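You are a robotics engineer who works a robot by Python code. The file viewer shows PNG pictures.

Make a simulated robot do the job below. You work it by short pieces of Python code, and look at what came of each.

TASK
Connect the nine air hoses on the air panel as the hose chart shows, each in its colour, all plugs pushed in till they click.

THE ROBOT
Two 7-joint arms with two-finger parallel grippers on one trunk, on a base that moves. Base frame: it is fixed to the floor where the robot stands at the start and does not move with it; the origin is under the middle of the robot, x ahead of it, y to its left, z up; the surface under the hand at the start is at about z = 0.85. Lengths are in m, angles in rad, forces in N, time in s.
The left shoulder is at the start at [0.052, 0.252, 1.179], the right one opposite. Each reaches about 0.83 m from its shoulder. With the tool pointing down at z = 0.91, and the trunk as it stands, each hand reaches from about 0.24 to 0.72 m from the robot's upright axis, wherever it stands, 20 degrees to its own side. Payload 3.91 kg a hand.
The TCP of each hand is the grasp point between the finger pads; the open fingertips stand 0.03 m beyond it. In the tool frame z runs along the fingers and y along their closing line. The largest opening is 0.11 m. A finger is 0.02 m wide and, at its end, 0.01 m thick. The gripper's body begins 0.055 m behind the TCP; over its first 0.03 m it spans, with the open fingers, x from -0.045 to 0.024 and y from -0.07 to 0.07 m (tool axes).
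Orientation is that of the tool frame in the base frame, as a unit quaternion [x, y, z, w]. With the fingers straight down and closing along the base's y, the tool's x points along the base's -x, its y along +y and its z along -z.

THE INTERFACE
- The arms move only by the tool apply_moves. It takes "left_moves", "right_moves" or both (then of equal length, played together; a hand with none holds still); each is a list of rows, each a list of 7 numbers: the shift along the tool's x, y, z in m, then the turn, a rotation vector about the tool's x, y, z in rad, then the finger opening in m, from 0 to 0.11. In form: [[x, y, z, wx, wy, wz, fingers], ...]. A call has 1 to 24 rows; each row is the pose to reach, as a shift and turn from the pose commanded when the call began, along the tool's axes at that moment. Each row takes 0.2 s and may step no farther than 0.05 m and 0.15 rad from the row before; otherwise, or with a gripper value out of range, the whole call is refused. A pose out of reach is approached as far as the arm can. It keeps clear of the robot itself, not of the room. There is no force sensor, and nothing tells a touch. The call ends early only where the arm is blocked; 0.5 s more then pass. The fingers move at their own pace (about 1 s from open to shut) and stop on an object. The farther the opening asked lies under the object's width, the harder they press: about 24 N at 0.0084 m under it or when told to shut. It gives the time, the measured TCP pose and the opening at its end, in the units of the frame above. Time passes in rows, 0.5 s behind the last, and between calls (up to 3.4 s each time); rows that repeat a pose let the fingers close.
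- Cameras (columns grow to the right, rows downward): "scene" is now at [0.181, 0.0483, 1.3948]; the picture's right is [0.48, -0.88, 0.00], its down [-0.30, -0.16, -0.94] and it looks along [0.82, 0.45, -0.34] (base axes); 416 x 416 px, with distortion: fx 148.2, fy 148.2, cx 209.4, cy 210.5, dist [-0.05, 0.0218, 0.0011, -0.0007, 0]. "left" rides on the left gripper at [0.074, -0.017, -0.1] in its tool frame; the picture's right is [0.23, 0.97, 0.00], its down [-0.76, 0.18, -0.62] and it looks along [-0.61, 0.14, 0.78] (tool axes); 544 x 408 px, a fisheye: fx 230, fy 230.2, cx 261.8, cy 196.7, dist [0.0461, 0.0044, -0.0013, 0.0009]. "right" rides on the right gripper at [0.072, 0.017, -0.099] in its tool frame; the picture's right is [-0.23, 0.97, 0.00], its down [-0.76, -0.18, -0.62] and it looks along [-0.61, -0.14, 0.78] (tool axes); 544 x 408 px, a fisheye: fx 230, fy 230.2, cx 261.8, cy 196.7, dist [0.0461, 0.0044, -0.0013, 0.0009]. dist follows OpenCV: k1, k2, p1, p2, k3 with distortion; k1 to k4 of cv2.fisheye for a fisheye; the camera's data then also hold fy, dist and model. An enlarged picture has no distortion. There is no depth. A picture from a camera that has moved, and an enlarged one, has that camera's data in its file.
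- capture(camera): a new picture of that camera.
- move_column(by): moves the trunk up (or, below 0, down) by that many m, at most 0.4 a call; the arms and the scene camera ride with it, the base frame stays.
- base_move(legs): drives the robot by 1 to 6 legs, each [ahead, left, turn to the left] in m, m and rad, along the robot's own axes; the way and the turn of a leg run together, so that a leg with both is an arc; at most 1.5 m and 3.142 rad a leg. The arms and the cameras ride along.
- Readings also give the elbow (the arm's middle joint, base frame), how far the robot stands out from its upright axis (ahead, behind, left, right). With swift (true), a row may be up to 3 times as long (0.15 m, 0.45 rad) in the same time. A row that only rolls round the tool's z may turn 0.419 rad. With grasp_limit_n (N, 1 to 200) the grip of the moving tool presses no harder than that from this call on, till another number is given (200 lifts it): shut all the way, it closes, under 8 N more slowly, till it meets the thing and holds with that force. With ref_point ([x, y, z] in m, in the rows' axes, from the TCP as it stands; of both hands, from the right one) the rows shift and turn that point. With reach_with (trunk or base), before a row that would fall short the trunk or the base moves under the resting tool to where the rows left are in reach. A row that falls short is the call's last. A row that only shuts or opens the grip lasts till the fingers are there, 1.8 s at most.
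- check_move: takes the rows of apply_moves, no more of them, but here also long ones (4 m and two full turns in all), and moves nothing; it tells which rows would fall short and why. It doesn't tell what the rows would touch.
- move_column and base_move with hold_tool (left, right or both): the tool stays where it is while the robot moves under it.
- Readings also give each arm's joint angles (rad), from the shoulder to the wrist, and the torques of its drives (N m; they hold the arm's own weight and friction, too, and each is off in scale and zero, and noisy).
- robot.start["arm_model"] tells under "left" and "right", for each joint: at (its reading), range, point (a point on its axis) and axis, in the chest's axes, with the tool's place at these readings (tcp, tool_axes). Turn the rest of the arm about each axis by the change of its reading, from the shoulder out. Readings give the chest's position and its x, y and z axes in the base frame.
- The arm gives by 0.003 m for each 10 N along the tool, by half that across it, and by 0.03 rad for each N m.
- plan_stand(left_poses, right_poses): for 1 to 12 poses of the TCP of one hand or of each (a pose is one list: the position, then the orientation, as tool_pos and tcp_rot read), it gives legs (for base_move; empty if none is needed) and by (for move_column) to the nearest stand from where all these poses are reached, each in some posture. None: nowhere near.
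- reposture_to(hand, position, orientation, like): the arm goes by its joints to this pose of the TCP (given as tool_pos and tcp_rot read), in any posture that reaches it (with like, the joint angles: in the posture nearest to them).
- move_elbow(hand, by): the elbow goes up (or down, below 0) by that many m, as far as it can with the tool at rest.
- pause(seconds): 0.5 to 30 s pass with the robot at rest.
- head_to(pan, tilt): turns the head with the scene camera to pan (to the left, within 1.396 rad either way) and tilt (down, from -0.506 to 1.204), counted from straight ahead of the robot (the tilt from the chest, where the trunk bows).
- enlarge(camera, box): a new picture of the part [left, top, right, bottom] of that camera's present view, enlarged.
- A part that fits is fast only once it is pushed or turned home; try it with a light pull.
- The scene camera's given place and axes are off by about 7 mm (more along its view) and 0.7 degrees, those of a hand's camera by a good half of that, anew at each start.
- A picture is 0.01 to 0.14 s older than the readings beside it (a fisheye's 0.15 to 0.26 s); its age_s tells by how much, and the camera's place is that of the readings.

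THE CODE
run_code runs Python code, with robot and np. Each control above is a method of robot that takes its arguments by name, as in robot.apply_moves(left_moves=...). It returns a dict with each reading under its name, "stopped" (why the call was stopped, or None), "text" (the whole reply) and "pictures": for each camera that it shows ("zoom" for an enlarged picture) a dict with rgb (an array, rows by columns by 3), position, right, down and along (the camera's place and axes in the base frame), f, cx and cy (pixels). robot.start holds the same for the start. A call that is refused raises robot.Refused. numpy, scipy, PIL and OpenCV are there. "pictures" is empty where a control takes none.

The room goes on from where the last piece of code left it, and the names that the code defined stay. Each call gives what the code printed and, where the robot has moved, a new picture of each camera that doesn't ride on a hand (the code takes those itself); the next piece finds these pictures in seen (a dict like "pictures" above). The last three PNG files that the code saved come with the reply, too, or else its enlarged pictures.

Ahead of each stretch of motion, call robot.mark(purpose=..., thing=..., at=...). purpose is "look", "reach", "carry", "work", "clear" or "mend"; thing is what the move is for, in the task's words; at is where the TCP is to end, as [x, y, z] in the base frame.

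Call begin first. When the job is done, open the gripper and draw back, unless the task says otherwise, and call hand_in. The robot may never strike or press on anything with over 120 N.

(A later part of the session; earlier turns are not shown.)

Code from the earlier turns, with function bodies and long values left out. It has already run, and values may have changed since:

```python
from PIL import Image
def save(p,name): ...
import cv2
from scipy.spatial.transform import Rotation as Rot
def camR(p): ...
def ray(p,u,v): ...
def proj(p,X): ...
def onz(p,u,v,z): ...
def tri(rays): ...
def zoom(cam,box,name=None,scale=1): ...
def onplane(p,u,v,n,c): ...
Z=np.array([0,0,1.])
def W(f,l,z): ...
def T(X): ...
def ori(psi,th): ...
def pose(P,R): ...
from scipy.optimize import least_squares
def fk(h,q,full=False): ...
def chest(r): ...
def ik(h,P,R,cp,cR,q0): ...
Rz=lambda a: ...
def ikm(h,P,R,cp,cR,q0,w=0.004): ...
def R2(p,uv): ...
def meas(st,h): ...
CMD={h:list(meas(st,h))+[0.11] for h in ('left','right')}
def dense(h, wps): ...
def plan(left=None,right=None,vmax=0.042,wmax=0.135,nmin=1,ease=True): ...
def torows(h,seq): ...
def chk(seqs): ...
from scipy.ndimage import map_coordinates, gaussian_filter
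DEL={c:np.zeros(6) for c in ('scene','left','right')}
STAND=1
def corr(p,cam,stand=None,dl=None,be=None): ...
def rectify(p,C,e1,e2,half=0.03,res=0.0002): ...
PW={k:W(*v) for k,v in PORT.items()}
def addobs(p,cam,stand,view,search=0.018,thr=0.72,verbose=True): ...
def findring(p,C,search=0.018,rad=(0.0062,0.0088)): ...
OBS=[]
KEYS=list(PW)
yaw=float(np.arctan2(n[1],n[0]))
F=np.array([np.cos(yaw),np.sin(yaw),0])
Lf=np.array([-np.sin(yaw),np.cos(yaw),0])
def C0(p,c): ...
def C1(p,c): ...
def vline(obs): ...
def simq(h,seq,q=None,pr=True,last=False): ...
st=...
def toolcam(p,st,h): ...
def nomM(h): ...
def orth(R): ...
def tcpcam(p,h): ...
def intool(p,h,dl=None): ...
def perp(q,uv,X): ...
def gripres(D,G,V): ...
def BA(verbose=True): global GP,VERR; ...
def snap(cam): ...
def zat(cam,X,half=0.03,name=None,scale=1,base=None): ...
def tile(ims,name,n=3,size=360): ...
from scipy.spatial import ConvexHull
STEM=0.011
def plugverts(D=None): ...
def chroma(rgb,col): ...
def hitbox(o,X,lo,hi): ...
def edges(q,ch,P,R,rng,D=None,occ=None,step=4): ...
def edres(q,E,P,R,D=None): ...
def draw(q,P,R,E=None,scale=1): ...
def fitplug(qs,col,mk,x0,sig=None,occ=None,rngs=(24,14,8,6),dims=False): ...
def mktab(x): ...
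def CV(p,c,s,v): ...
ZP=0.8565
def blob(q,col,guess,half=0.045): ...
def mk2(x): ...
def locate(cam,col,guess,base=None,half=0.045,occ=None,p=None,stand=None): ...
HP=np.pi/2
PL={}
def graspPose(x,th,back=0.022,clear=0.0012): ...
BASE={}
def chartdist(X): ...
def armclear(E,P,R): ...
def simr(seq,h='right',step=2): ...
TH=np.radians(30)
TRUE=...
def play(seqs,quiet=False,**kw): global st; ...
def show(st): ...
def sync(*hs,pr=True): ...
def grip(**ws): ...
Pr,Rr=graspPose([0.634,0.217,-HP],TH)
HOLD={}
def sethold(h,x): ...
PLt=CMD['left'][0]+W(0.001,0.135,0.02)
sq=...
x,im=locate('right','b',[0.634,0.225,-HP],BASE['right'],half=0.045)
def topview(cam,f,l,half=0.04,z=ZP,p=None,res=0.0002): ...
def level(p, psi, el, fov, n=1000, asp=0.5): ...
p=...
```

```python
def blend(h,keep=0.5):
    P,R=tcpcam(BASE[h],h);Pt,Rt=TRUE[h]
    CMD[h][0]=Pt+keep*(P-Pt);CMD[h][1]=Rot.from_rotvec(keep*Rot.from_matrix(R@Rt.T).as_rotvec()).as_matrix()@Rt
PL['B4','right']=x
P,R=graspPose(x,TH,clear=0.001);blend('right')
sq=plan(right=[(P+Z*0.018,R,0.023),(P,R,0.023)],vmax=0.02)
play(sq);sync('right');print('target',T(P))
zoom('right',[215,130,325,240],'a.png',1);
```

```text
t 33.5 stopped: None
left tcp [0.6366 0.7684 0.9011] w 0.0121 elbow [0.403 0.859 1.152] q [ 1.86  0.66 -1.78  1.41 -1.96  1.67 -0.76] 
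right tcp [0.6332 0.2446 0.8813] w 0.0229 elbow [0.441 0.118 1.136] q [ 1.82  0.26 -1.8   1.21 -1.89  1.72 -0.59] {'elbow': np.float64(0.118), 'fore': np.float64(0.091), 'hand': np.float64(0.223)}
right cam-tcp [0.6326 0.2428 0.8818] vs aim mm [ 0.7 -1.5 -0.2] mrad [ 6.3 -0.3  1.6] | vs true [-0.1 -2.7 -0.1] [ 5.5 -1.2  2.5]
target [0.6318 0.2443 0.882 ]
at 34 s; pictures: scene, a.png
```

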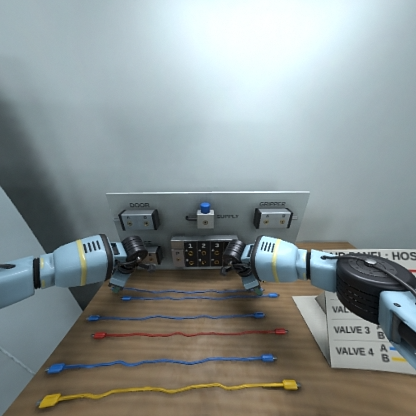

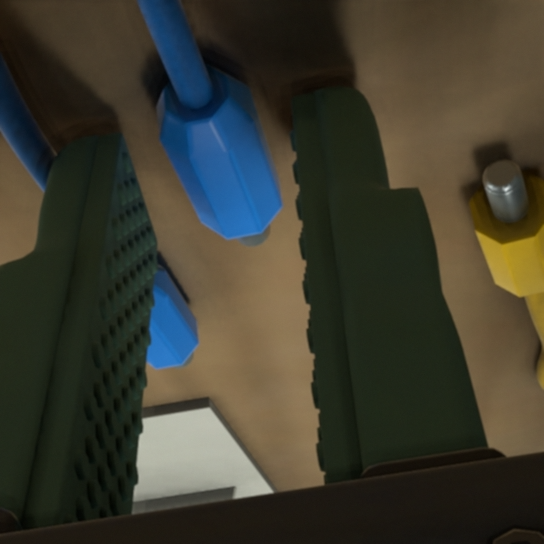

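```python
pz=zoom('right',[225,125,315,215]);xx,sd,Es,m=fitplug([corr(pz,'right')],'b',mktab,[x[0],x[1],ZP,x[2]],rngs=(14,8,6));print(xx,sd,m)
grip(right=0.0);print(st['right_width'],st['time'])
sync('right');sethold('right',x)
def holdpose(h,H=None):  # plug frame in the tool frame
    H=HOLD[h] if H is None else H
    d=np.array([-np.cos(H[2]),0,np.sin(H[2])]);up=np.array([-np.sin(H[2]),0,-np.cos(H[2])])
    Rp=np.array([d,np.cross(up,d),up]).T;t=np.array([H[0],0,H[1]])
    if len(H)>3: t=t+np.array([0,H[3],0]);Rp=Rp@Rot.from_euler('z',H[4]).as_matrix()
    return t,Rp
def fingerocc(w):
    def occ(X,q,c,n):
        o=np.array(q['position'])
        for k in (0,5):
            _,d=ray(q,*(c+k*n));Y=o+d*(np.linalg.norm(X-o)+(0.001 if k==0 else 0.0))
            for s in(-1,1):
                lo=np.array([-0.0105,min(s*(w/2-0.0003),s*(w/2+0.016)),-0.055]);hi=np.array([0.0105,max(s*(w/2-0.0003),s*(w/2+0.016)),0.0305])
                tn,tf=hitbox(o,Y,lo,hi)
                if tn<tf and tn<1 and tf>0: return True
        return False
    return occ
def inhand(h,col,p=None,sig=(0.002,0.002,0.05,0.0004,0.01),H0=None):
    if p is None:
        c=proj(intool(BASE[h],h),holdpose(h)[0]-holdpose(h)[1][:,0]*0.012);p=zoom(h,[c[0]-42,c[1]-42,c[0]+42,c[1]+42])
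    q=intool(p,h);x0=np.r_[(HOLD[h] if H0 is None else H0)[:3],0,0]
    x,sd,Es,m=fitplug([q],col,lambda H:holdpose(h,H),x0,sig=np.array(sig)/1.5,occ=fingerocc(st[h+'_width']+0.001),rngs=(20,10,6))
    t,Rp=holdpose(h,x);t0,R0=holdpose(h,x0)
    print(h,'fit',x,'sd',sd*1.5,'n',len(Es[0]),'med',round(m,2),'tip shift (plug axes, mm)',(R0.T@(t+Rp[:,0]*STEM-t0-R0[:,0]*STEM)*1000).round(2))
    return x,np.hstack([draw(q,t0,R0),draw(q,t,Rp,Es[0])])
sync('left',pr=False)
a,im1=inhand('left','b');b,im2=inhand('right','b')
Image.fromarray(np.vstack([im1,im2])).save('a.png')
```

```text
[ 0.6314  0.2048  0.8485 -1.5604] [0.0001 0.0005 0.0003 0.0034] 0.690995081345424
0.012 34.1
right cam-tcp [0.6325 0.2429 0.8817] vs aim mm [-0.1  0.1 -0.1] mrad [ 0.2 -0.1  0.2] | vs true [-0.2 -2.6 -0.2] [ 5.7 -1.3  2.8]
right hold [-0.011   0.0352  0.5171]
left fit [-0.0136  0.0366  0.5219  0.      0.0057] sd [0.0009 0.0013 0.0164 0.0002 0.004 ] n 45 med 0.16 tip shift (plug axes, mm) [ 2.07  0.08 -0.8 ]
right fit [-0.0146  0.0409  0.4448 -0.0012 -0.0031] sd [0.001  0.0014 0.0192 0.0002 0.0063] n 44 med 0.28 tip shift (plug axes, mm) [ 5.94 -1.2  -2.34]
at 34 s; pictures: scene, a.png
```

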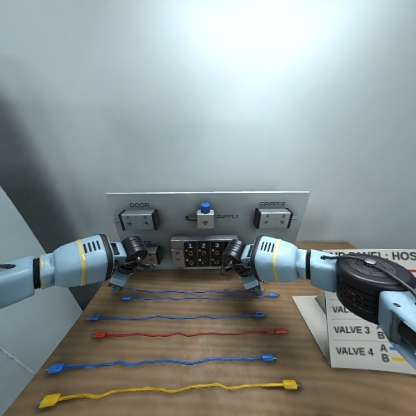

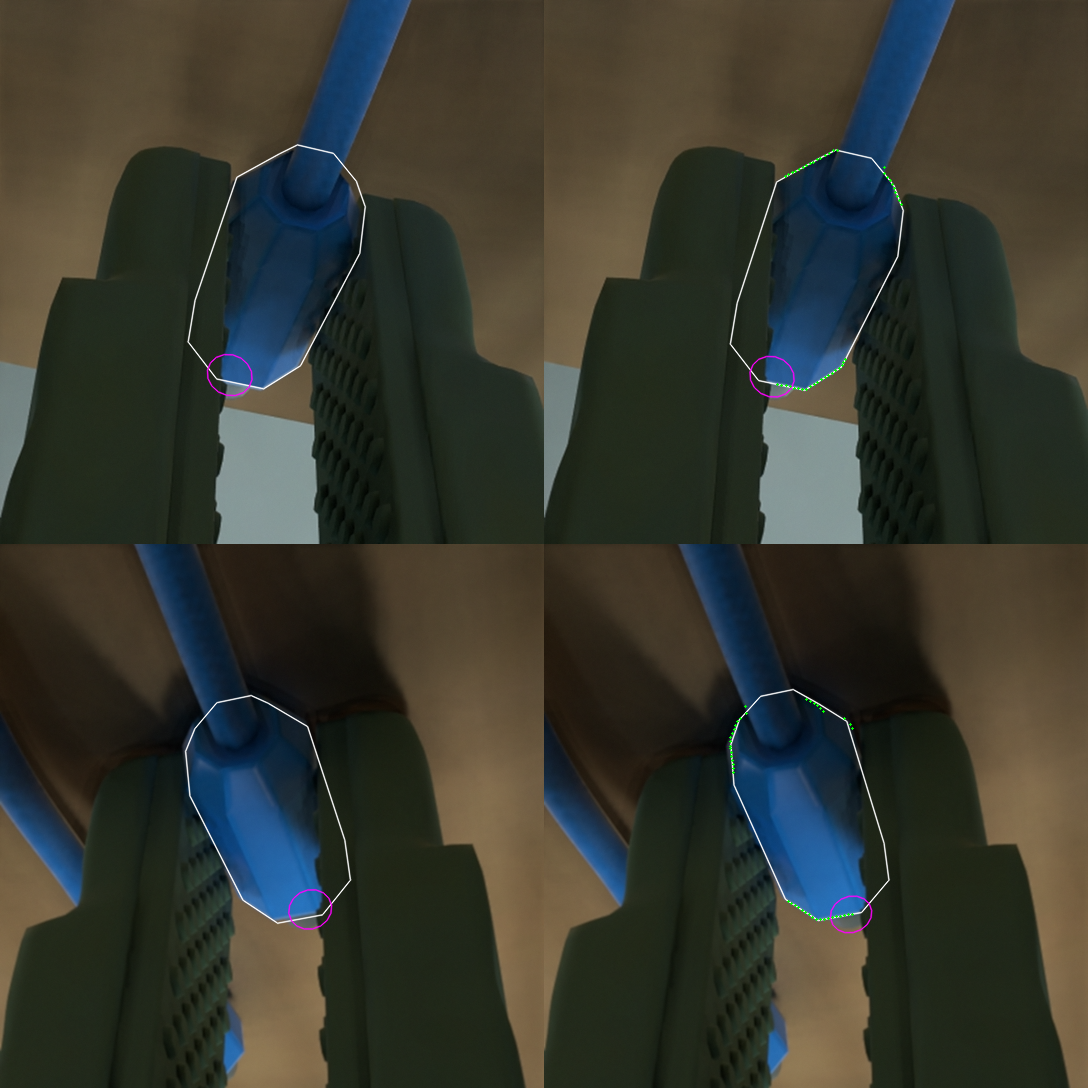

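```python
def toolfor(h,Pp,roll=0.0,psi=0.0,pitch=0.0):
    t,Rp=holdpose(h);Rw=Rot.from_euler('ZYX',[yaw+psi,pitch,roll]).as_matrix();R=Rw@Rp.T
    return Pp-R@t,R
def plugnow(h):
    P,R=tcpcam(BASE[h],h);t,Rp=holdpose(h);return P+R@t,R@Rp
for h in('left','right'): blend(h,0.3)
wl=[(CMD['left'][0]+W(-0.005,-0.012,0.03),CMD['left'][1],0,0.14),toolfor('left',W(0.625,0.745,0.95),psi=0.7)+(0,0.58),toolfor('left',PW['vA']-F*0.031)+(0,1)]
wr=[(CMD['right'][0]+W(-0.005,0.02,0.04),CMD['right'][1],0,0.14),toolfor('right',W(0.625,0.375,0.975),psi=-0.7)+(0,0.58),toolfor('right',PW['2A']-F*0.031)+(0,1)]
sq=plan(left=wl,right=wr);r=chk(sq);simr(sq['right'],step=3);simr(sq['left'],'left',3)
```

```text
19 rows: every row is in reach
[0.632 0.248 0.892] [ 1.84  0.25 -1.79  1.22 -1.88  1.74 -0.58] 0.0 [0.439 0.117 1.139] {'elbow': np.float64(0.121), 'fore': np.float64(0.093), 'hand': np.float64(0.222)}
[0.627 0.269 0.927] [ 1.89  0.24 -1.76  1.28 -1.85  1.79 -0.58] 0.0 [0.442 0.123 1.157] {'elbow': np.float64(0.128), 'fore': np.float64(0.108), 'hand': np.float64(0.224)}
[0.614 0.321 0.967] [ 1.97  0.2  -1.75  1.44 -1.88  1.78 -0.75] 0.0 [0.445 0.135 1.184] {'elbow': np.float64(0.141), 'fore': np.float64(0.134), 'hand': np.float64(0.251)}
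[0.604 0.382 0.997] [ 2.03  0.13 -1.74  1.53 -1.91  1.71 -0.98] 0.0 [0.446 0.158 1.206] {'elbow': np.float64(0.156), 'fore': np.float64(0.156), 'hand': np.float64(0.297)}
[0.612 0.417 1.004] [ 2.05  0.11 -1.74  1.55 -1.96  1.58 -1.25] 0.0 [0.446 0.164 1.212] {'elbow': np.float64(0.162), 'fore': np.float64(0.162), 'hand': np.float64(0.323)}
[0.632 0.437 1.007] [ 2.05  0.12 -1.73  1.51 -1.98  1.44 -1.52] 0.0 [0.446 0.164 1.213] {'elbow': np.float64(0.162), 'fore': np.float64(0.162), 'hand': np.float64(0.338)}
[0.652 0.446 1.008] [ 2.04  0.13 -1.73  1.45 -1.97  1.32 -1.75] 0.0 [0.446 0.16  1.21 ] {'elbow': np.float64(0.16), 'fore': np.float64(0.16), 'hand': np.float64(0.337)}
[0.635 0.765 0.907] [ 1.87  0.66 -1.78  1.42 -1.96  1.68 -0.76] 0.0 [0.405 0.859 1.154] 
[0.63  0.754 0.933] [ 1.91  0.68 -1.77  1.49 -1.94  1.73 -0.76] 0.0 [0.404 0.863 1.167] 
[0.617 0.739 0.957] [ 1.97  0.76 -1.79  1.72 -2.01  1.67 -0.96] 0.0 [0.389 0.885 1.183] 
[0.604 0.728 0.973] [ 2.02  0.86 -1.8   1.91 -2.08  1.56 -1.23] 0.0 [0.367 0.911 1.194] 
[0.61  0.726 0.975] [ 2.04  0.94 -1.82  1.97 -2.12  1.38 -1.54] 0.0 [0.347 0.93  1.195] 
[0.631 0.723 0.976] [ 2.04  0.97 -1.82  1.92 -2.09  1.21 -1.85] 0.0 [0.34  0.936 1.195] 
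[0.651 0.721 0.976] [ 2.04  0.96 -1.81  1.84 -2.02  1.09 -2.11] 0.0 [0.341 0.936 1.195]
at 34 s; pictures: scene
```

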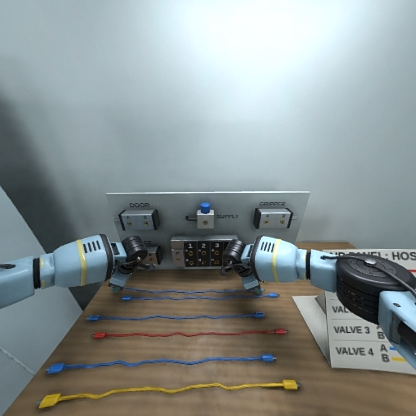

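```python
robot.mark(purpose='carry',thing='blue hose to VICE A and valve 2 A',at=wr[-1][0].tolist())
play(sq);sync()
for h,k in(('left','vA'),('right','2A')):
    P,R=plugnow(h);print(h,'plug-port mm',(T(P-PW[k])*1000).round(1),'dir',T(R[:,0]))
Image.fromarray(np.hstack([BASE['left']['rgb'][::-1,::-1],BASE['right']['rgb'][::-1,::-1]])).save('a.png')
p=zoom('scene',[80,190,300,380],'b.png',2)
```

```text
t 38.6 stopped: None
left tcp [0.6499 0.7204 0.977 ] w 0.0121 elbow [0.338 0.933 1.195] q [ 2.03  0.97 -1.8   1.85 -2.03  1.1  -2.1 ] 
right tcp [0.6517 0.4466 1.0071] w 0.012 elbow [0.446 0.158 1.209] q [ 2.04  0.12 -1.72  1.45 -1.98  1.32 -1.74] {'elbow': np.float64(0.158), 'fore': np.float64(0.158), 'hand': np.float64(0.338)}
left cam-tcp [0.649  0.7201 0.9782] vs aim mm [-1.8 -0.8  2.3] mrad [ 1.5 -4.5  1. ] | vs true [-1.8 -1.   2.7] [ 2.  -3.7  1.3]
right cam-tcp [0.6526 0.4465 1.0076] vs aim mm [ 0.8  0.6 -0.3] mrad [-0.6  0.5 -1.1] | vs true [ 0.6 -0.3 -0. ] [ 1.1  0.1 -0.3]
left plug-port mm [-32.7  -0.7   2.4] dir [1.     0.001  0.0045]
right plug-port mm [-30.2   0.6  -0.4] dir [ 1.     -0.0011 -0.0005]
at 39 s; pictures: scene, a.png, b.png
```

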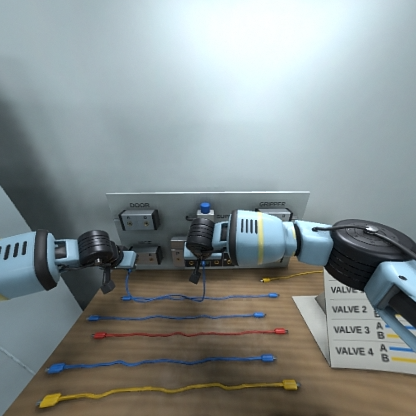

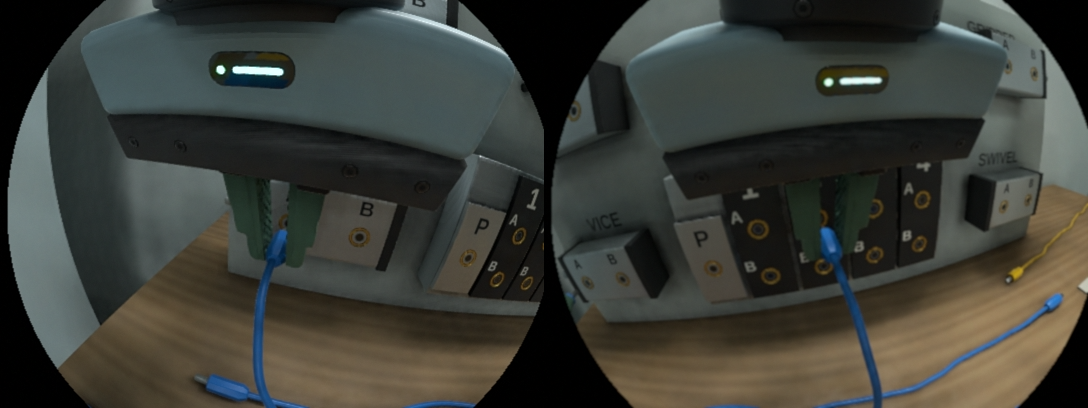

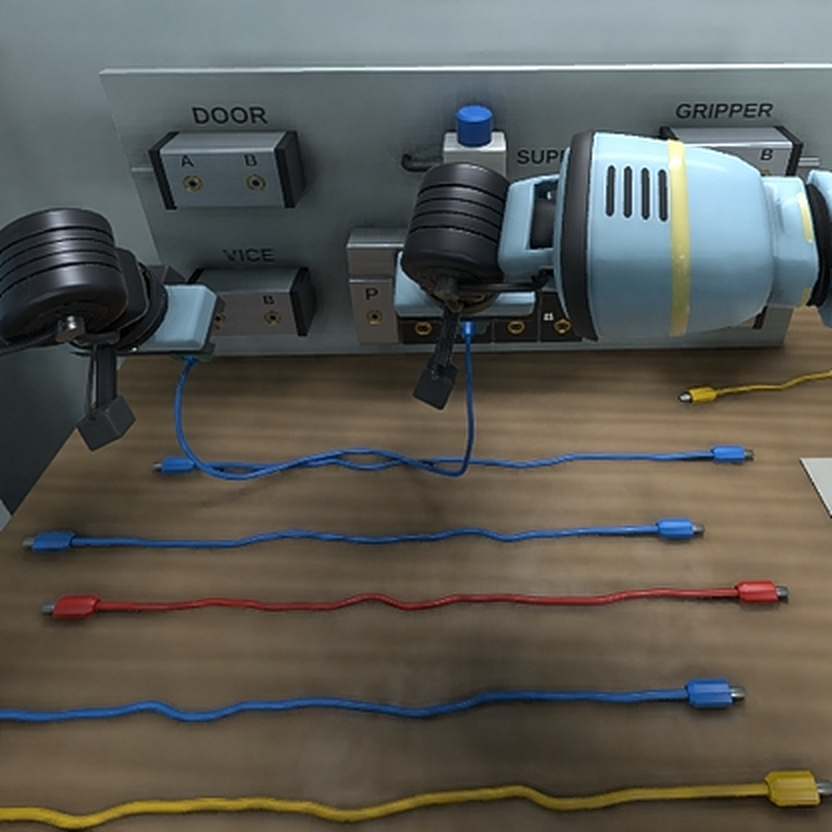

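```python
def ringobs(h,view,keys=None,thr=0.86,search=0.004,maxang=58,store=True,pr=True):
    b=BASE[h];q=corr(b,h);out=[]
    for k in keys or KEYS:
        v=PW[k]-q['position'];ang=np.degrees(np.arccos(v@q['along']/np.linalg.norm(v)))
        if ang>maxang or np.linalg.norm(v)>0.42: continue
        vt=camR(q).T@v;Pn,Rn=tcpcam(b,h);X=Rn.T@(PW[k]-Pn);o=Rn.T@(q['position']-Pn)
        tn,tf=hitbox(o,X,np.array([-0.045,-0.06,-0.13]),np.array([0.024,0.06,-0.054]))
        if tn<tf and tf>0: continue
        p=zat(h,PW[k],0.018,base=b)
        if p is None: continue
        r=findring(corr(p,h),PW[k],search)
        if r and r[1]>thr: out.append(dict(cam=h,stand=STAND,view=view,p={a:c for a,c in p.items() if a!='rgb'},k=k,uv=r[0],sc=r[1],d=T(r[2]-PW[k])[1:]*1000))
    if pr: print(h,view,' '.join('%s %.2f(%.1f,%.1f)'%(o['k'],o['sc'],*o['d']) for o in out))
    if store: OBS.extend(out)
    return out
ringobs('left','l1');ringobs('right','r1')
def overlay(cam,h,k,half=0.035,scale=1,col=None):
    P,R=plugnow(h);p=zat(cam,(P+PW[k])/2,half,base=BASE.get(cam) if cam!='scene' else None);q=corr(p,cam);im=draw(q,P,R,None,scale)
    a=np.linspace(0,2*np.pi,33)
    for r in(0.003,0.009):
        s=proj(q,PW[k]+np.outer(np.cos(a),Lf)*r+np.outer(np.sin(a),Z)*r);cv2.polylines(im,[np.round(((s+.5)*scale-.5)*16).astype(np.int32)],False,(0,255,255),1,cv2.LINE_AA,4)
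    return im if cam=='scene' else im[::-1,::-1]
tile([overlay('left','left','vA',0.025),overlay('right','right','2A',0.025),overlay('right','left','vA'),overlay('left','right','2A')],'a.png',2,544)
```

```text
left l1 vB 0.94(-0.0,-0.1) P 0.94(-0.0,0.2) 1A 0.95(-0.2,0.5) 1B 0.95(-0.4,0.3)
right r1 vB 0.95(-0.1,0.7) P 0.97(0.6,0.8) 1A 0.97(0.8,0.6) 1B 0.97(0.8,0.8) 3B 0.97(1.1,0.8) 4A 0.97(1.2,0.8) 4B 0.96(1.2,0.9) sA 0.97(1.9,0.9) sB 0.96(2.1,1.0)
at 39 s; pictures: a.png
```

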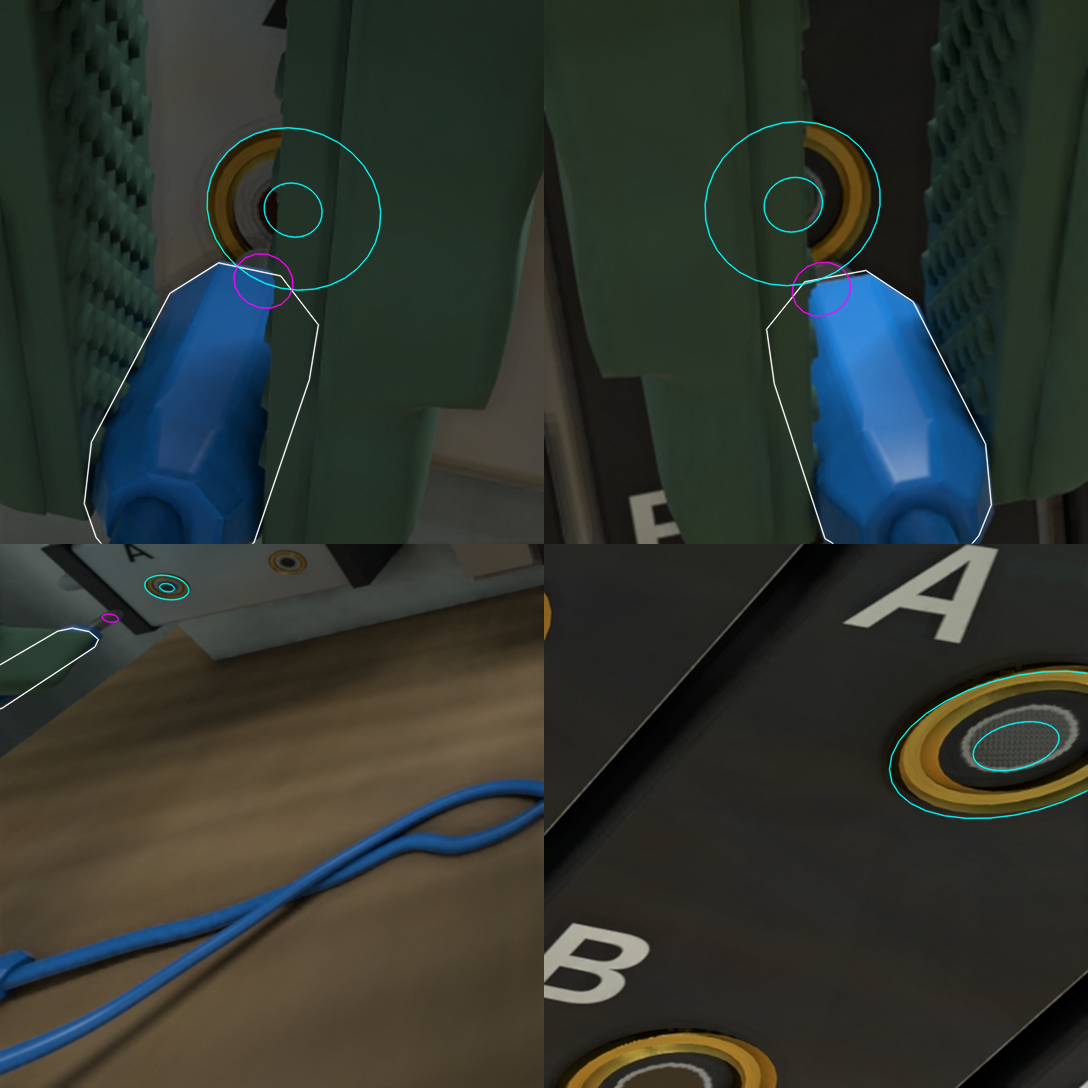

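```python
BA()
print(proj(corr(BASE['right'],'right'),np.array([plugnow('left')[0],PW['vA']])),proj(corr(BASE['left'],'left'),np.array([plugnow('right')[0],PW['2A']])))
```

```text
cost 34.43931791660447 118
vA [0.7101 0.7212 0.9518] [0.7 0.4 0.6]
vB [0.7102 0.6611 0.9517] [0.7 0.3 0.6]
P [0.71  0.55  0.951] [0.7 0.3 0.5]
1A [0.7099 0.498  0.983 ] [0.7 0.3 0.5]
1B [0.7099 0.498  0.9331] [0.7 0.3 0.5]
2A [0.71   0.4461 0.9829] [0.7 0.3 0.5]
2B [0.7101 0.4461 0.933 ] [0.7 0.3 0.6]
3A [0.71   0.3941 0.9829] [0.7 0.3 0.5]
3B [0.7101 0.3941 0.9329] [0.7 0.3 0.5]
4A [0.7099 0.3421 0.983 ] [0.7 0.3 0.5]
4B [0.7101 0.3421 0.9329] [0.7 0.3 0.5]
dA [0.7098 0.7082 1.1219] [0.7 0.6 0.6]
dB [0.7098 0.6481 1.1219] [0.7 0.5 0.6]
sup [0.7097 0.438  1.123 ] [0.7 0.3 0.5]
sA [0.71   0.2083 0.952 ] [0.7 0.4 0.6]
sB [0.7099 0.1484 0.952 ] [0.8 0.4 0.6]
gA [0.71   0.2178 1.1216] [0.8 0.4 0.6]
gB [0.71   0.1578 1.1216] [0.8 0.5 0.7]
scene [-3.8  3.5 -5.5  5.9  1.7  1.8] [0.4 0.7 0.6 1.3 1.  1. ]
left [ -1.6   4.5  -1.9   1.9  -2.9 -14.5] [0.2 0.4 0.6 1.5 1.1 0.9]
right [  0.8   0.9 -11.   -4.6   4.1  -6.9] [0.1 0.4 0.7 1.4 0.8 0.8]
{0: array([-0.0014,  0.0014,  0.0002]), 1: array([0., 0., 0.])} G [ 0.0011  0.0096  0.0297  0.0238 -0.0645  0.0254  0.0463]
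[('s0', 0.18), ('s0', 0.13), ('r0', 0.18), ('lA', 0.12), ('lA', 0.21), ('lA', 0.09), ('lB', 0.05), ('lB', 0.15), ('sB', 0.11), ('sB', 0.26), ('rB', 0.28), ('rB', 0.08), ('sC', 0.18), ('sC', 0.09), ('rC', 0.06), ('rC', 0.09), ('rD', 0.05), ('l1', 0.06), ('l1', 0.02), ('l1', 0.16), ('l1', 0.04), ('r1', 0.11), ('r1', 0.01), ('r1', 0.04), ('r1', 0.04), ('r1', 0.02), ('r1', 0.02), ('r1', 0.01), ('r1', 0.04), ('r1', 0.06)]
[ 0.7 -0.4 -0.2 -0.4 -0.6 -0.1 -0.1 -0.2 -0.2 -0.3 -0.6  0.5  0.1  0.2 -0.3 -0.9 -0.3  0.1 -0.  -0.7  0.2 -0.  -0.4 -0.1 -0.4  0.4 -0.6  0.6  0.4
  0.2  0.4  0.2 -1.   0.9 -0.2 -0.2  0.3 -0.4  0.5 -0.2 -0.1  0.2  0.4 -0.   0.1 -0.2  0.2 -0.1 -0.  -0.3 -0.1 -0.1 -0.4 -0.2  0.1]
{'l1': [0.1, 0.1, 0.2, -0.4, 0.5, 0.7], 'lA': [0.3, -0.1, 0.0, 1.0, 0.2, -3.1], 'lB': [-0.1, -0.0, 0.1, -0.2, -0.0, 0.5], 'r0': [-0.1, -0.1, 0.1, 0.6, -1.7, -0.5], 'r1': [-0.6, -0.2, -0.2, 0.5, -0.6, 0.1], 'rB': [0.1, 0.2, -0.1, -1.2, 0.5, -0.3], 'rC': [-0.0, -0.1, -0.2, 0.7, 0.2, 0.5], 'rD': [0.2, 0.3, 0.0, -1.2, 1.1, 0.1], 's0': [0.1, 0.0, 0.0, -0.2, 1.3, -0.5], 'sB': [-0.1, 0.1, 0.1, 0.2, -0.7, -0.1], 'sC': [-0.0, -0.1, -0.2, 0.1, -0.4, 0.6]}
[[517.4795 108.2841]
 [500.1732 124.4608]] [[-23.592 149.329]
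 [ -4.29  163.974]]
at 39 s; pictures: none, as the robot has not moved
```

```python
VS2=np.array([.0005,.0005,.0005,.0012,.0012,.0012]);VC={'left':np.zeros(6),'right':np.zeros(6)}
def viewfit(h,obs):
    def res(v):
        r=[v/VS2]
        for o in obs:
            q=corr(o['p'],h,None,DEL[h]+v);r.append(perp(q,o['uv'],PW[o['k']])/max(0.00015,0.0007*np.linalg.norm(PW[o['k']]-q['position'])))
        return np.concatenate(r)
    VC[h]=least_squares(res,np.zeros(6),x_scale=0.001,loss='soft_l1',f_scale=1.5).x
def toolnow(h):
    q=corr(BASE[h],h,None,DEL[h]+VC[h]);qt=intool(BASE[h],h);R=orth(camR(q))@camR(qt).T
    return q['position']-R@qt['position'],R
def plugnow(h):
    P,R=toolnow(h);t,Rp=holdpose(h);return P+R@t,R@Rp
def overlay(cam,h,k,half=0.035,scale=1,at=None):
    P,R=plugnow(h);p=zat(cam,(P+PW[k])/2 if at is None else at,half,base=BASE.get(cam) if cam!='scene' else None);q=corr(p,cam,None,DEL[cam]+VC.get(cam,0));im=draw(q,P,R,None,scale)
    a=np.linspace(0,2*np.pi,33)
    for r in(0.003,0.009):
        s=proj(q,PW[k]+np.outer(np.cos(a),Lf)*r+np.outer(np.sin(a),Z)*r);cv2.polylines(im,[np.round(((s+.5)*scale-.5)*16).astype(np.int32)],False,(0,255,255),1,cv2.LINE_AA,4)
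    return im if cam=='scene' else im[::-1,::-1]
NV=[0]
def gauge(h,k,store=False,pr=True):
    NV[0]+=1;viewfit(h,ringobs(h,h[0]+'v%d'%NV[0],store=store,pr=pr));P,R=plugnow(h);e=T(P+R[:,0]*STEM-PW[k])
    print(h,k,'tip-port mm',(e*1000).round(2),'face gap',round(-T(P-PW[k])[0]*1000,2),'dir',T(R[:,0]).round(4),'viewcorr',(VC[h]*1000).round(1));return e
eL=gauge('left','vA');eR=gauge('right','2A')
P,R=plugnow('left')
im=overlay('right','left','vA',0.012,at=P+R[:,0]*0.006);p=zat('right',P+R[:,0]*0.006,0.012,base=BASE['right'])
tile([im,p['rgb'][::-1,::-1]],'a.png',2,544)
```

```text
left lv1 vB 0.94(-0.3,-0.2) P 0.94(-0.4,-0.0) 1A 0.96(-0.4,0.2) 1B 0.94(-0.5,0.1)
left vA tip-port mm [-21.86  -0.77   2.52] face gap 32.86 dir [1.     0.001  0.0046] viewcorr [ 0.1  0.1  0.2 -0.3  0.2  0.8]
right rv2 vB 0.95(0.2,0.6) P 0.97(0.4,0.5) 1A 0.97(0.6,0.4) 1B 0.97(0.6,0.5) 3B 0.97(0.8,0.6) 4A 0.97(0.9,0.5) 4B 0.96(0.9,0.6) sA 0.97(1.4,0.6) sB 0.96(1.7,0.6)
right 2A tip-port mm [-19.88  -0.26  -0.74] face gap 30.88 dir [ 1.     -0.0016 -0.001 ] viewcorr [-0.6 -0.2 -0.2  0.3 -0.5  0. ]
at 39 s; pictures: a.png
```

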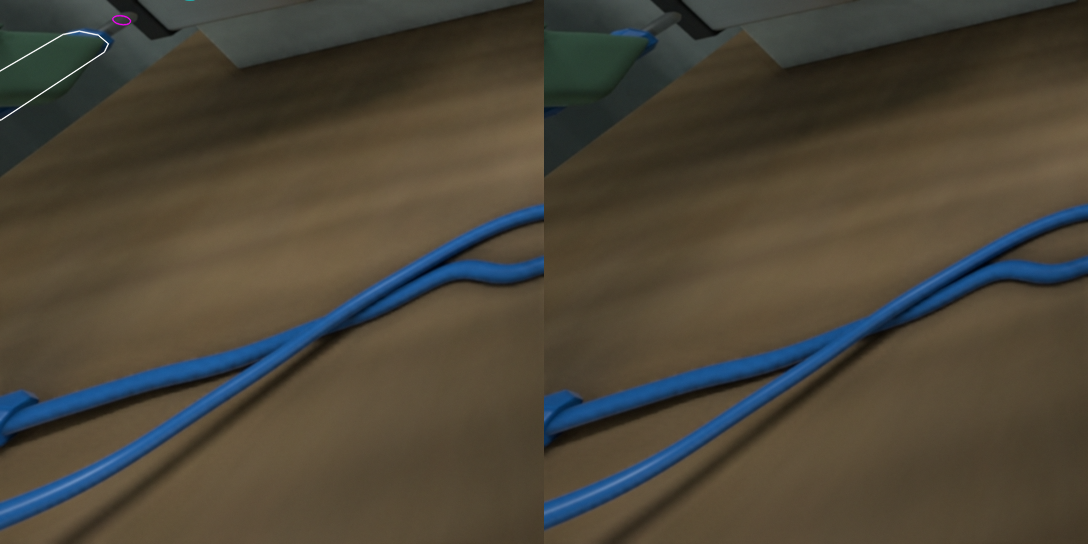

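```python
p=zoom('right',[500,108,514,122]);print(p['f'],p['cx'],p['cy'])
q=corr(p,'right',None,DEL['right']+VC['right'])
im,g=rectify(q,P,R[:,0],-R[:,2],half=0.02,res=0.00005);im=np.ascontiguousarray(im.astype(np.uint8))
c=len(g)//2;s=20
cv2.rectangle(im,(c,c-int(2.75*s)),(c+11*s,c+int(2.75*s)),(255,0,255),1);cv2.line(im,(c,c-130),(c,c+130),(255,255,255),1);cv2.line(im,(0,c),(800,c),(255,255,0),1)
tile([im,p['rgb'][::-1,::-1]],'a.png',2,544)
```

```text
2029.4 -3200.1 1430.4
at 39 s; pictures: a.png
```

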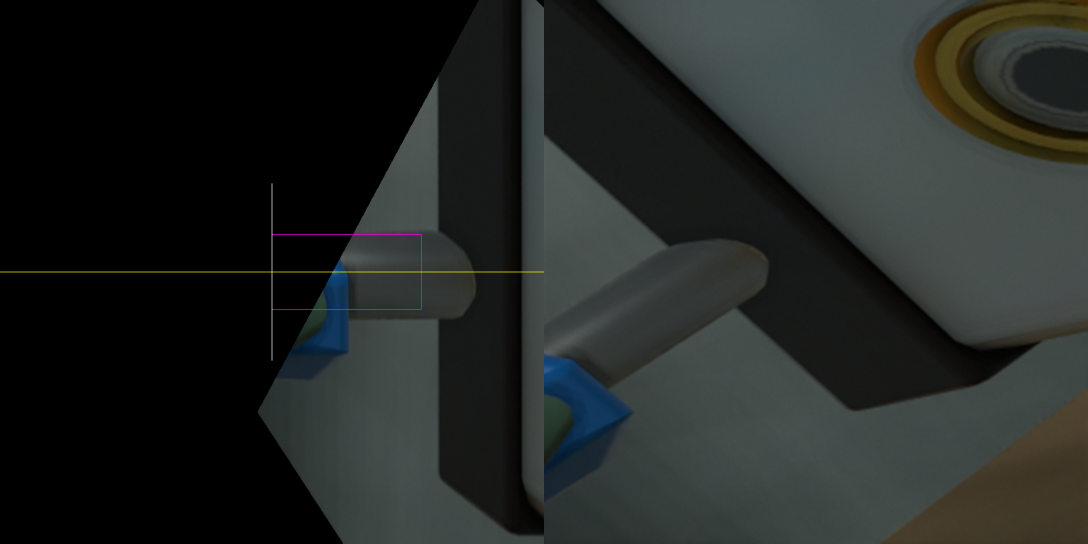

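```python
STEM=0.0115;FP=0.710
def draw(q,P,R,E=None,scale=1):
    im=cv2.resize(np.ascontiguousarray(q['rgb']),None,fx=scale,fy=scale,interpolation=cv2.INTER_CUBIC).copy()
    def L(a,b,c): cv2.line(im,tuple(np.round(((a+.5)*scale-.5)*16).astype(int)),tuple(np.round(((b+.5)*scale-.5)*16).astype(int)),c,1,cv2.LINE_AA,4)
    uv=proj(q,P+plugverts()@R.T);hv=ConvexHull(uv).vertices
    for i,j in zip(hv,np.roll(hv,-1)): L(uv[i],uv[j],(255,255,255))
    a=np.linspace(0,2*np.pi,17)
    for x,r in((STEM,0.003),(-0.030,0.00225)):
        s=proj(q,P+np.c_[np.full(17,x),r*np.cos(a),r*np.sin(a)]@R.T)
        for i in range(16): L(s[i],s[i+1],(255,0,255))
    for e in E or []: cv2.circle(im,tuple(np.round((e[2]+.5)*scale-.5).astype(int)),1,(0,255,0),-1)
    return im
def inhand(h,col,sig=(0.0005,0.002,0.008,0.0003,0.004),update=True,front=True):
    H0=np.r_[HOLD[h],0,0][:5];t0,R0=holdpose(h,H0);qt=intool(BASE[h],h)
    c=proj(qt,t0-R0[:,0]*0.012);p=zoom(h,[c[0]-42,c[1]-42,c[0]+42,c[1]+42]);q=intool(p,h)
    los=t0-q['position'];los=np.array([los[0],los[2]]);los/=np.linalg.norm(los);pe=np.array([-los[1],los[0]])
    Hof=lambda y:np.r_[H0[:2]+los*y[0]+pe*y[1],H0[2]+y[2],y[3],y[4]]
    fo=fingerocc(st[h+'_width']+0.001)
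    occ=(lambda X,q,c,n: fo(X,q,c,n) or (X-t0)@R0[:,0]<-0.008) if front else fo
    y,sd,Es,m=fitplug([q],col,lambda y:holdpose(h,Hof(y)),np.zeros(5),sig=np.array(sig)/2,occ=occ,rngs=(16,8,6))
    x=Hof(y);t,Rp=holdpose(h,x)
    print(h,'hold',x,'n',len(Es[0]),'med',round(m,2),'tip shift (plug axes, mm)',(R0.T@(t+Rp[:,0]*STEM-t0-R0[:,0]*STEM)*1000).round(2))
    if update: HOLD[h]=x
    a=draw(q,t,Rp,Es[0]);return a[::-1,::-1]
t,Rp=holdpose('left');d=Rp@np.array([0.001,0,-0.0004]);HOLD['left'][:2]+=d[[0,2]]
tile([inhand('left','b'),inhand('right','b')],'a.png',2,544)
def aimtip(h,k,gap,dz=0,dl=0):
    # command so that the tip goes to `gap` before the port, by a pure shift from the measured pose
    P,R=plugnow(h);tip=P+R[:,0]*STEM;d=PW[k]-F*gap+Z*dz+Lf*dl-tip
    return (CMD[h][0]+d,CMD[h][1],CMD[h][2])
robot.mark(purpose='work',thing='blue hose plugs into VICE A and valve 2 A',at=aimtip('right','2A',-STEM)[0].tolist())
sq=plan(left=[aimtip('left','vA',0.003)],right=[aimtip('right','2A',0.003)],vmax=0.008)
play(sq,quiet=True);sync()
eL=gauge('left','vA');eR=gauge('right','2A')
tile([overlay('left','left','vA',0.025),overlay('right','right','2A',0.025)],'b.png',2,544)
```

```text
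left hold [-0.013   0.0356  0.5224 -0.      0.    ] n 19 med 0.12 tip shift (plug axes, mm) [ 0.06 -0.    0.1 ]
right hold [-0.0106  0.0354  0.517  -0.0004  0.    ] n 18 med 0.04 tip shift (plug axes, mm) [-0.2  -0.39 -0.34]
left cam-tcp [0.6683 0.7201 0.9746] vs aim mm [ 2.1 -0.8 -1.4] mrad [1.  0.7 1.2] | vs true [ 0.2 -1.7  1.3] [ 3.  -3.   2.5]
right cam-tcp [0.6699 0.447  1.0078] vs aim mm [ 0.7 -0.1 -0.9] mrad [-0.3  1.7 -1.9] | vs true [ 1.3 -0.5 -0.9] [ 0.8  1.8 -2.3]
left lv3 vB 0.94(-0.1,0.9) P 0.94(2.6,1.0) 1B 0.90(3.8,1.2)
left vA tip-port mm [-4.36 -0.17 -0.75] face gap 15.86 dir [1.     0.0015 0.0033] viewcorr [ 1.4 -0.2 -3.1  0.5 -0.6  0.1]
right rv4 vB 0.95(-1.2,0.9) P 0.96(-0.1,0.6) 1A 0.97(0.3,0.3) 1B 0.96(0.3,0.7) 3A 0.97(1.0,0.3) 3B 0.97(1.0,0.5) 4A 0.97(1.3,0.1) 4B 0.96(1.4,0.5) sA 0.97(2.2,0.2) sB 0.96(2.4,0.2) gA 0.96(1.5,-0.3)
right 2A tip-port mm [-3.02 -0.11 -0.44] face gap 14.52 dir [ 1.     -0.0023 -0.003 ] viewcorr [-0.8  0.1 -1.   0.8  0.4 -0.9]
at 40 s; pictures: scene, a.png, b.png
```

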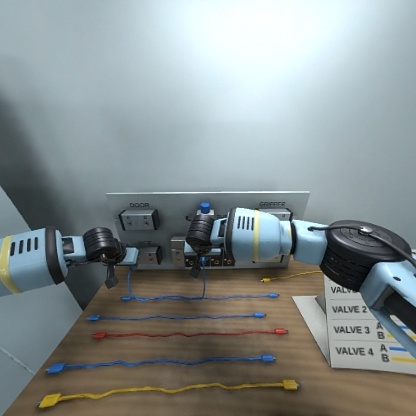

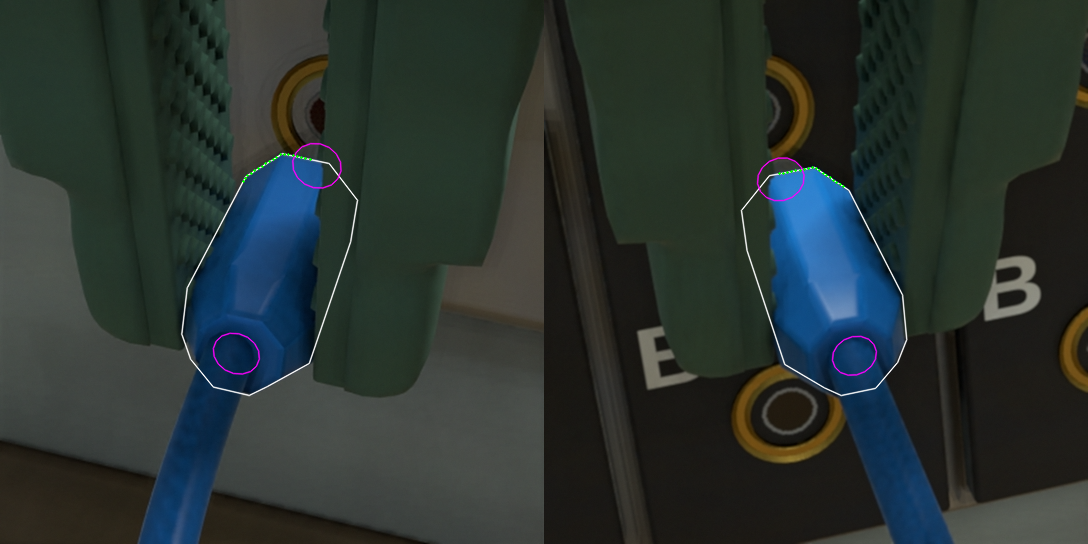

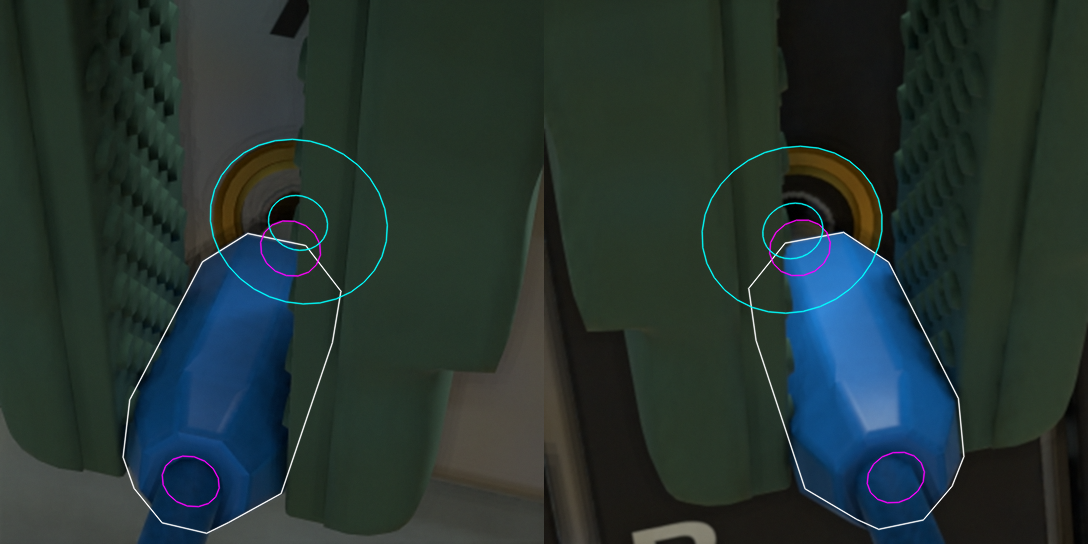

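```python
sync()
eL=gauge('left','vA');eR=gauge('right','2A');print(BASE['left']['age_s'],BASE['right']['age_s'])
```

```text
left cam-tcp [0.6683 0.7201 0.9746] vs aim mm [0. 0. 0.] mrad [0. 0. 0.] | vs true [ 0.2 -1.7  1.3] [ 3.  -3.   2.5]
right cam-tcp [0.6699 0.447  1.0078] vs aim mm [0. 0. 0.] mrad [0. 0. 0.] | vs true [ 1.3 -0.5 -0.9] [ 0.8  1.8 -2.3]
left lv5 vB 0.94(-0.1,0.9) P 0.94(2.6,1.0) 1B 0.90(3.8,1.2)
left vA tip-port mm [-4.36 -0.17 -0.75] face gap 15.86 dir [1.     0.0015 0.0033] viewcorr [ 1.4 -0.2 -3.1  0.5 -0.6  0.1]
right rv6 vB 0.95(-1.2,0.9) P 0.96(-0.1,0.6) 1A 0.97(0.3,0.3) 1B 0.96(0.3,0.7) 3A 0.97(1.0,0.3) 3B 0.97(1.0,0.5) 4A 0.97(1.3,0.1) 4B 0.96(1.4,0.5) sA 0.97(2.1,0.2) sB 0.96(2.4,0.2) gA 0.96(1.5,-0.3)
right 2A tip-port mm [-3.02 -0.11 -0.44] face gap 14.52 dir [ 1.     -0.0023 -0.003 ] viewcorr [-0.8  0.1 -1.   0.8  0.4 -0.9]
0.253 0.202
at 40 s; pictures: 237_zoom.png, 238_zoom.png, 239_zoom.png
```

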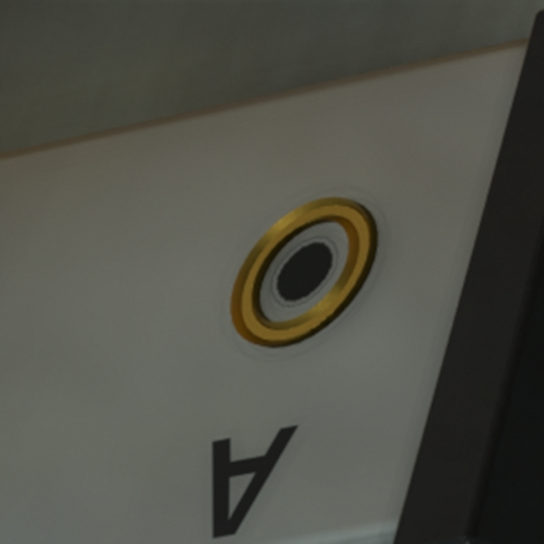

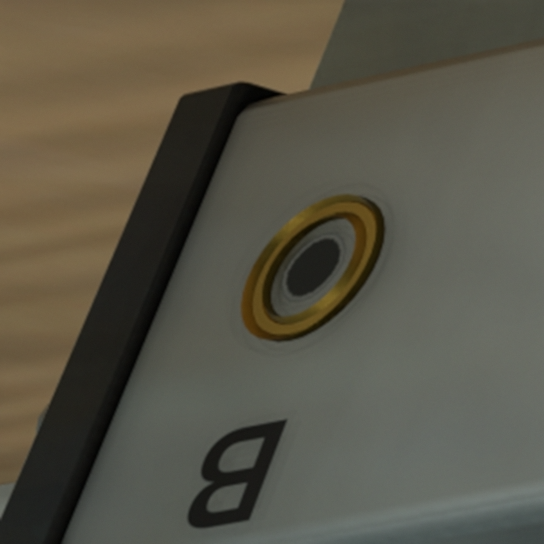

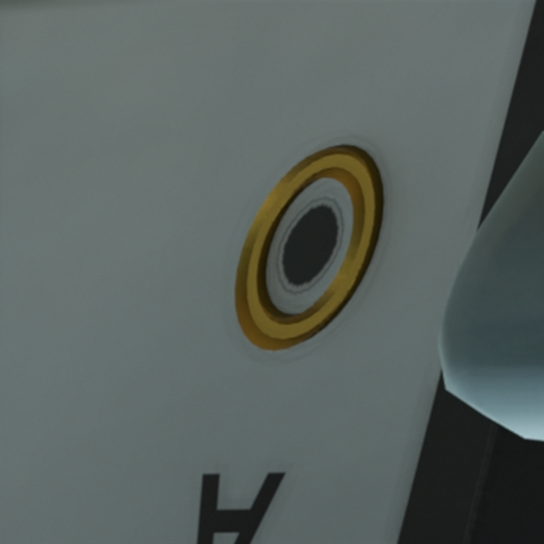

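```python
st=robot.pause(seconds=0.5);show(st);sync()
eL=gauge('left','vA');eR=gauge('right','2A')
tile([overlay('left','left','vA',0.025),overlay('right','right','2A',0.025)],'b.png',2,544)
```

```text
t 40.0 stopped: None
left tcp [0.6666 0.7215 0.9754] w 0.0121 elbow [0.351 0.926 1.193] q [ 2.02  0.93 -1.8   1.77 -2.01  1.08 -2.14] 
right tcp [0.6684 0.4474 1.0069] w 0.012 elbow [0.448 0.168 1.205] q [ 2.04  0.1  -1.72  1.37 -1.96  1.3  -1.8 ] {'elbow': np.float64(0.158), 'fore': np.float64(0.158), 'hand': np.float64(0.34)}
left cam-tcp [0.668  0.72   0.9748] vs aim mm [-0.3 -0.2  0.2] mrad [-0.1 -0.1  0.1] | vs true [-0.1 -1.9  1.5] [ 2.8 -3.1  2.6]
right cam-tcp [0.6698 0.4469 1.008 ] vs aim mm [-0.1 -0.1  0.2] mrad [ 0.2 -0.8 -0.2] | vs true [ 1.2 -0.6 -0.7] [ 1.   1.1 -2.5]
left lv7 vB 0.94(-0.7,0.1) P 0.95(0.7,0.2) 1B 0.95(1.4,0.5)
left vA tip-port mm [-2.79 -0.26 -0.73] face gap 14.29 dir [1.     0.0015 0.0038] viewcorr [ 1.1  0.2 -1.3  0.1 -0.7  0.4]
right rv8 vB 0.95(-1.2,0.4) P 0.96(-0.4,0.2) 1A 0.97(-0.1,0.0) 1B 0.96(-0.1,0.3) 3A 0.97(0.3,0.0) 3B 0.96(0.3,0.1) 4A 0.97(0.4,-0.1) 4B 0.96(0.4,0.1) sA 0.96(0.8,-0.0) sB 0.95(0.8,-0.1) gA 0.96(0.4,-0.1)
right 2A tip-port mm [-2.59  0.27 -0.19] face gap 14.09 dir [ 1.     -0.0023 -0.0018] viewcorr [-0.2  0.1 -0.7  0.5  0.8 -0.4]
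at 40 s; pictures: scene, b.png
```

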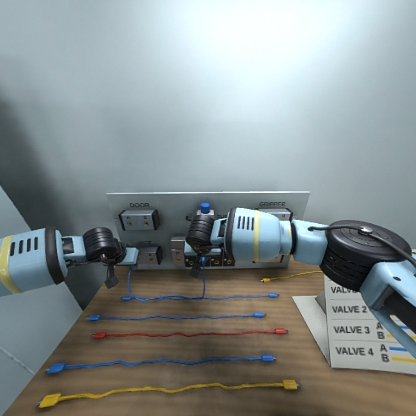

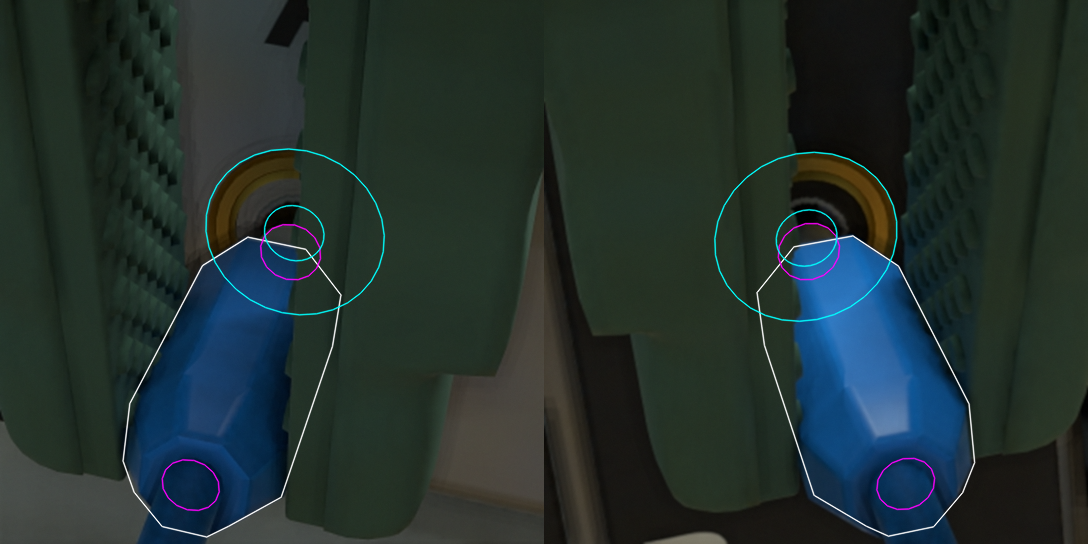

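```python
VS2=np.array([.001,.001,.001,.0013,.0013,.0013])
def settle():
    global st
    st=robot.pause(seconds=0.5)
tq0={h:np.array(st[h+'_joint torques']) for h in('left','right')}
def tq(h): 
    cp,cR=chest(st);q=np.array(st[h+'_joint angles']);J=np.zeros((3,7));P0,R0=fk(h,q);t=holdpose(h)[0]
    for i in range(7):
        d=q.copy();d[i]+=1e-5;P1,R1=fk(h,d);J[:,i]=cR@((P1+R1@t)-(P0+R0@t))/1e-5
    dt=np.array(st[h+'_joint torques'])-tq0[h]
    return T(np.linalg.lstsq(J.T,dt,rcond=None)[0]).round(1)
sq=plan(left=[aimtip('left','vA',-0.005)],right=[aimtip('right','2A',-0.005)],vmax=0.003)
play(sq,quiet=True);settle();sync()
eL=gauge('left','vA',pr=False);eR=gauge('right','2A',pr=False);print('force',tq('left'),tq('right'))
tile([overlay('left','left','vA',0.025),overlay('right','right','2A',0.025)],'b.png',2,544)
```

```text
left cam-tcp [0.6729 0.7198 0.9764] vs aim mm [-3.  -0.4  0.9] mrad [-2.3  6.  -3. ] | vs true [-3.  -2.2  2.5] [ 0.6  2.9 -0.4]
right cam-tcp [0.6764 0.446  1.0067] vs aim mm [-1.  -0.6 -1.5] mrad [-1.7  6.5 -1.8] | vs true [ 0.2 -1.2 -2.2] [-0.7  7.5 -4.3]
left vA tip-port mm [ 3.23 -0.11 -0.07] face gap 8.27 dir [ 1.     -0.0006 -0.0022] viewcorr [ 1.2  0.   0.3 -0.1  0.3  0.4]
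right 2A tip-port mm [ 4.14 -0.15 -0.55] face gap 7.36 dir [ 1.     -0.0049 -0.0076] viewcorr [ 0.7  1.  -0.9 -0.4 -0.1 -0.7]
force [ 5.8  0.9 -0.8] [3.  2.9 2.1]
at 42 s; pictures: scene, b.png
```

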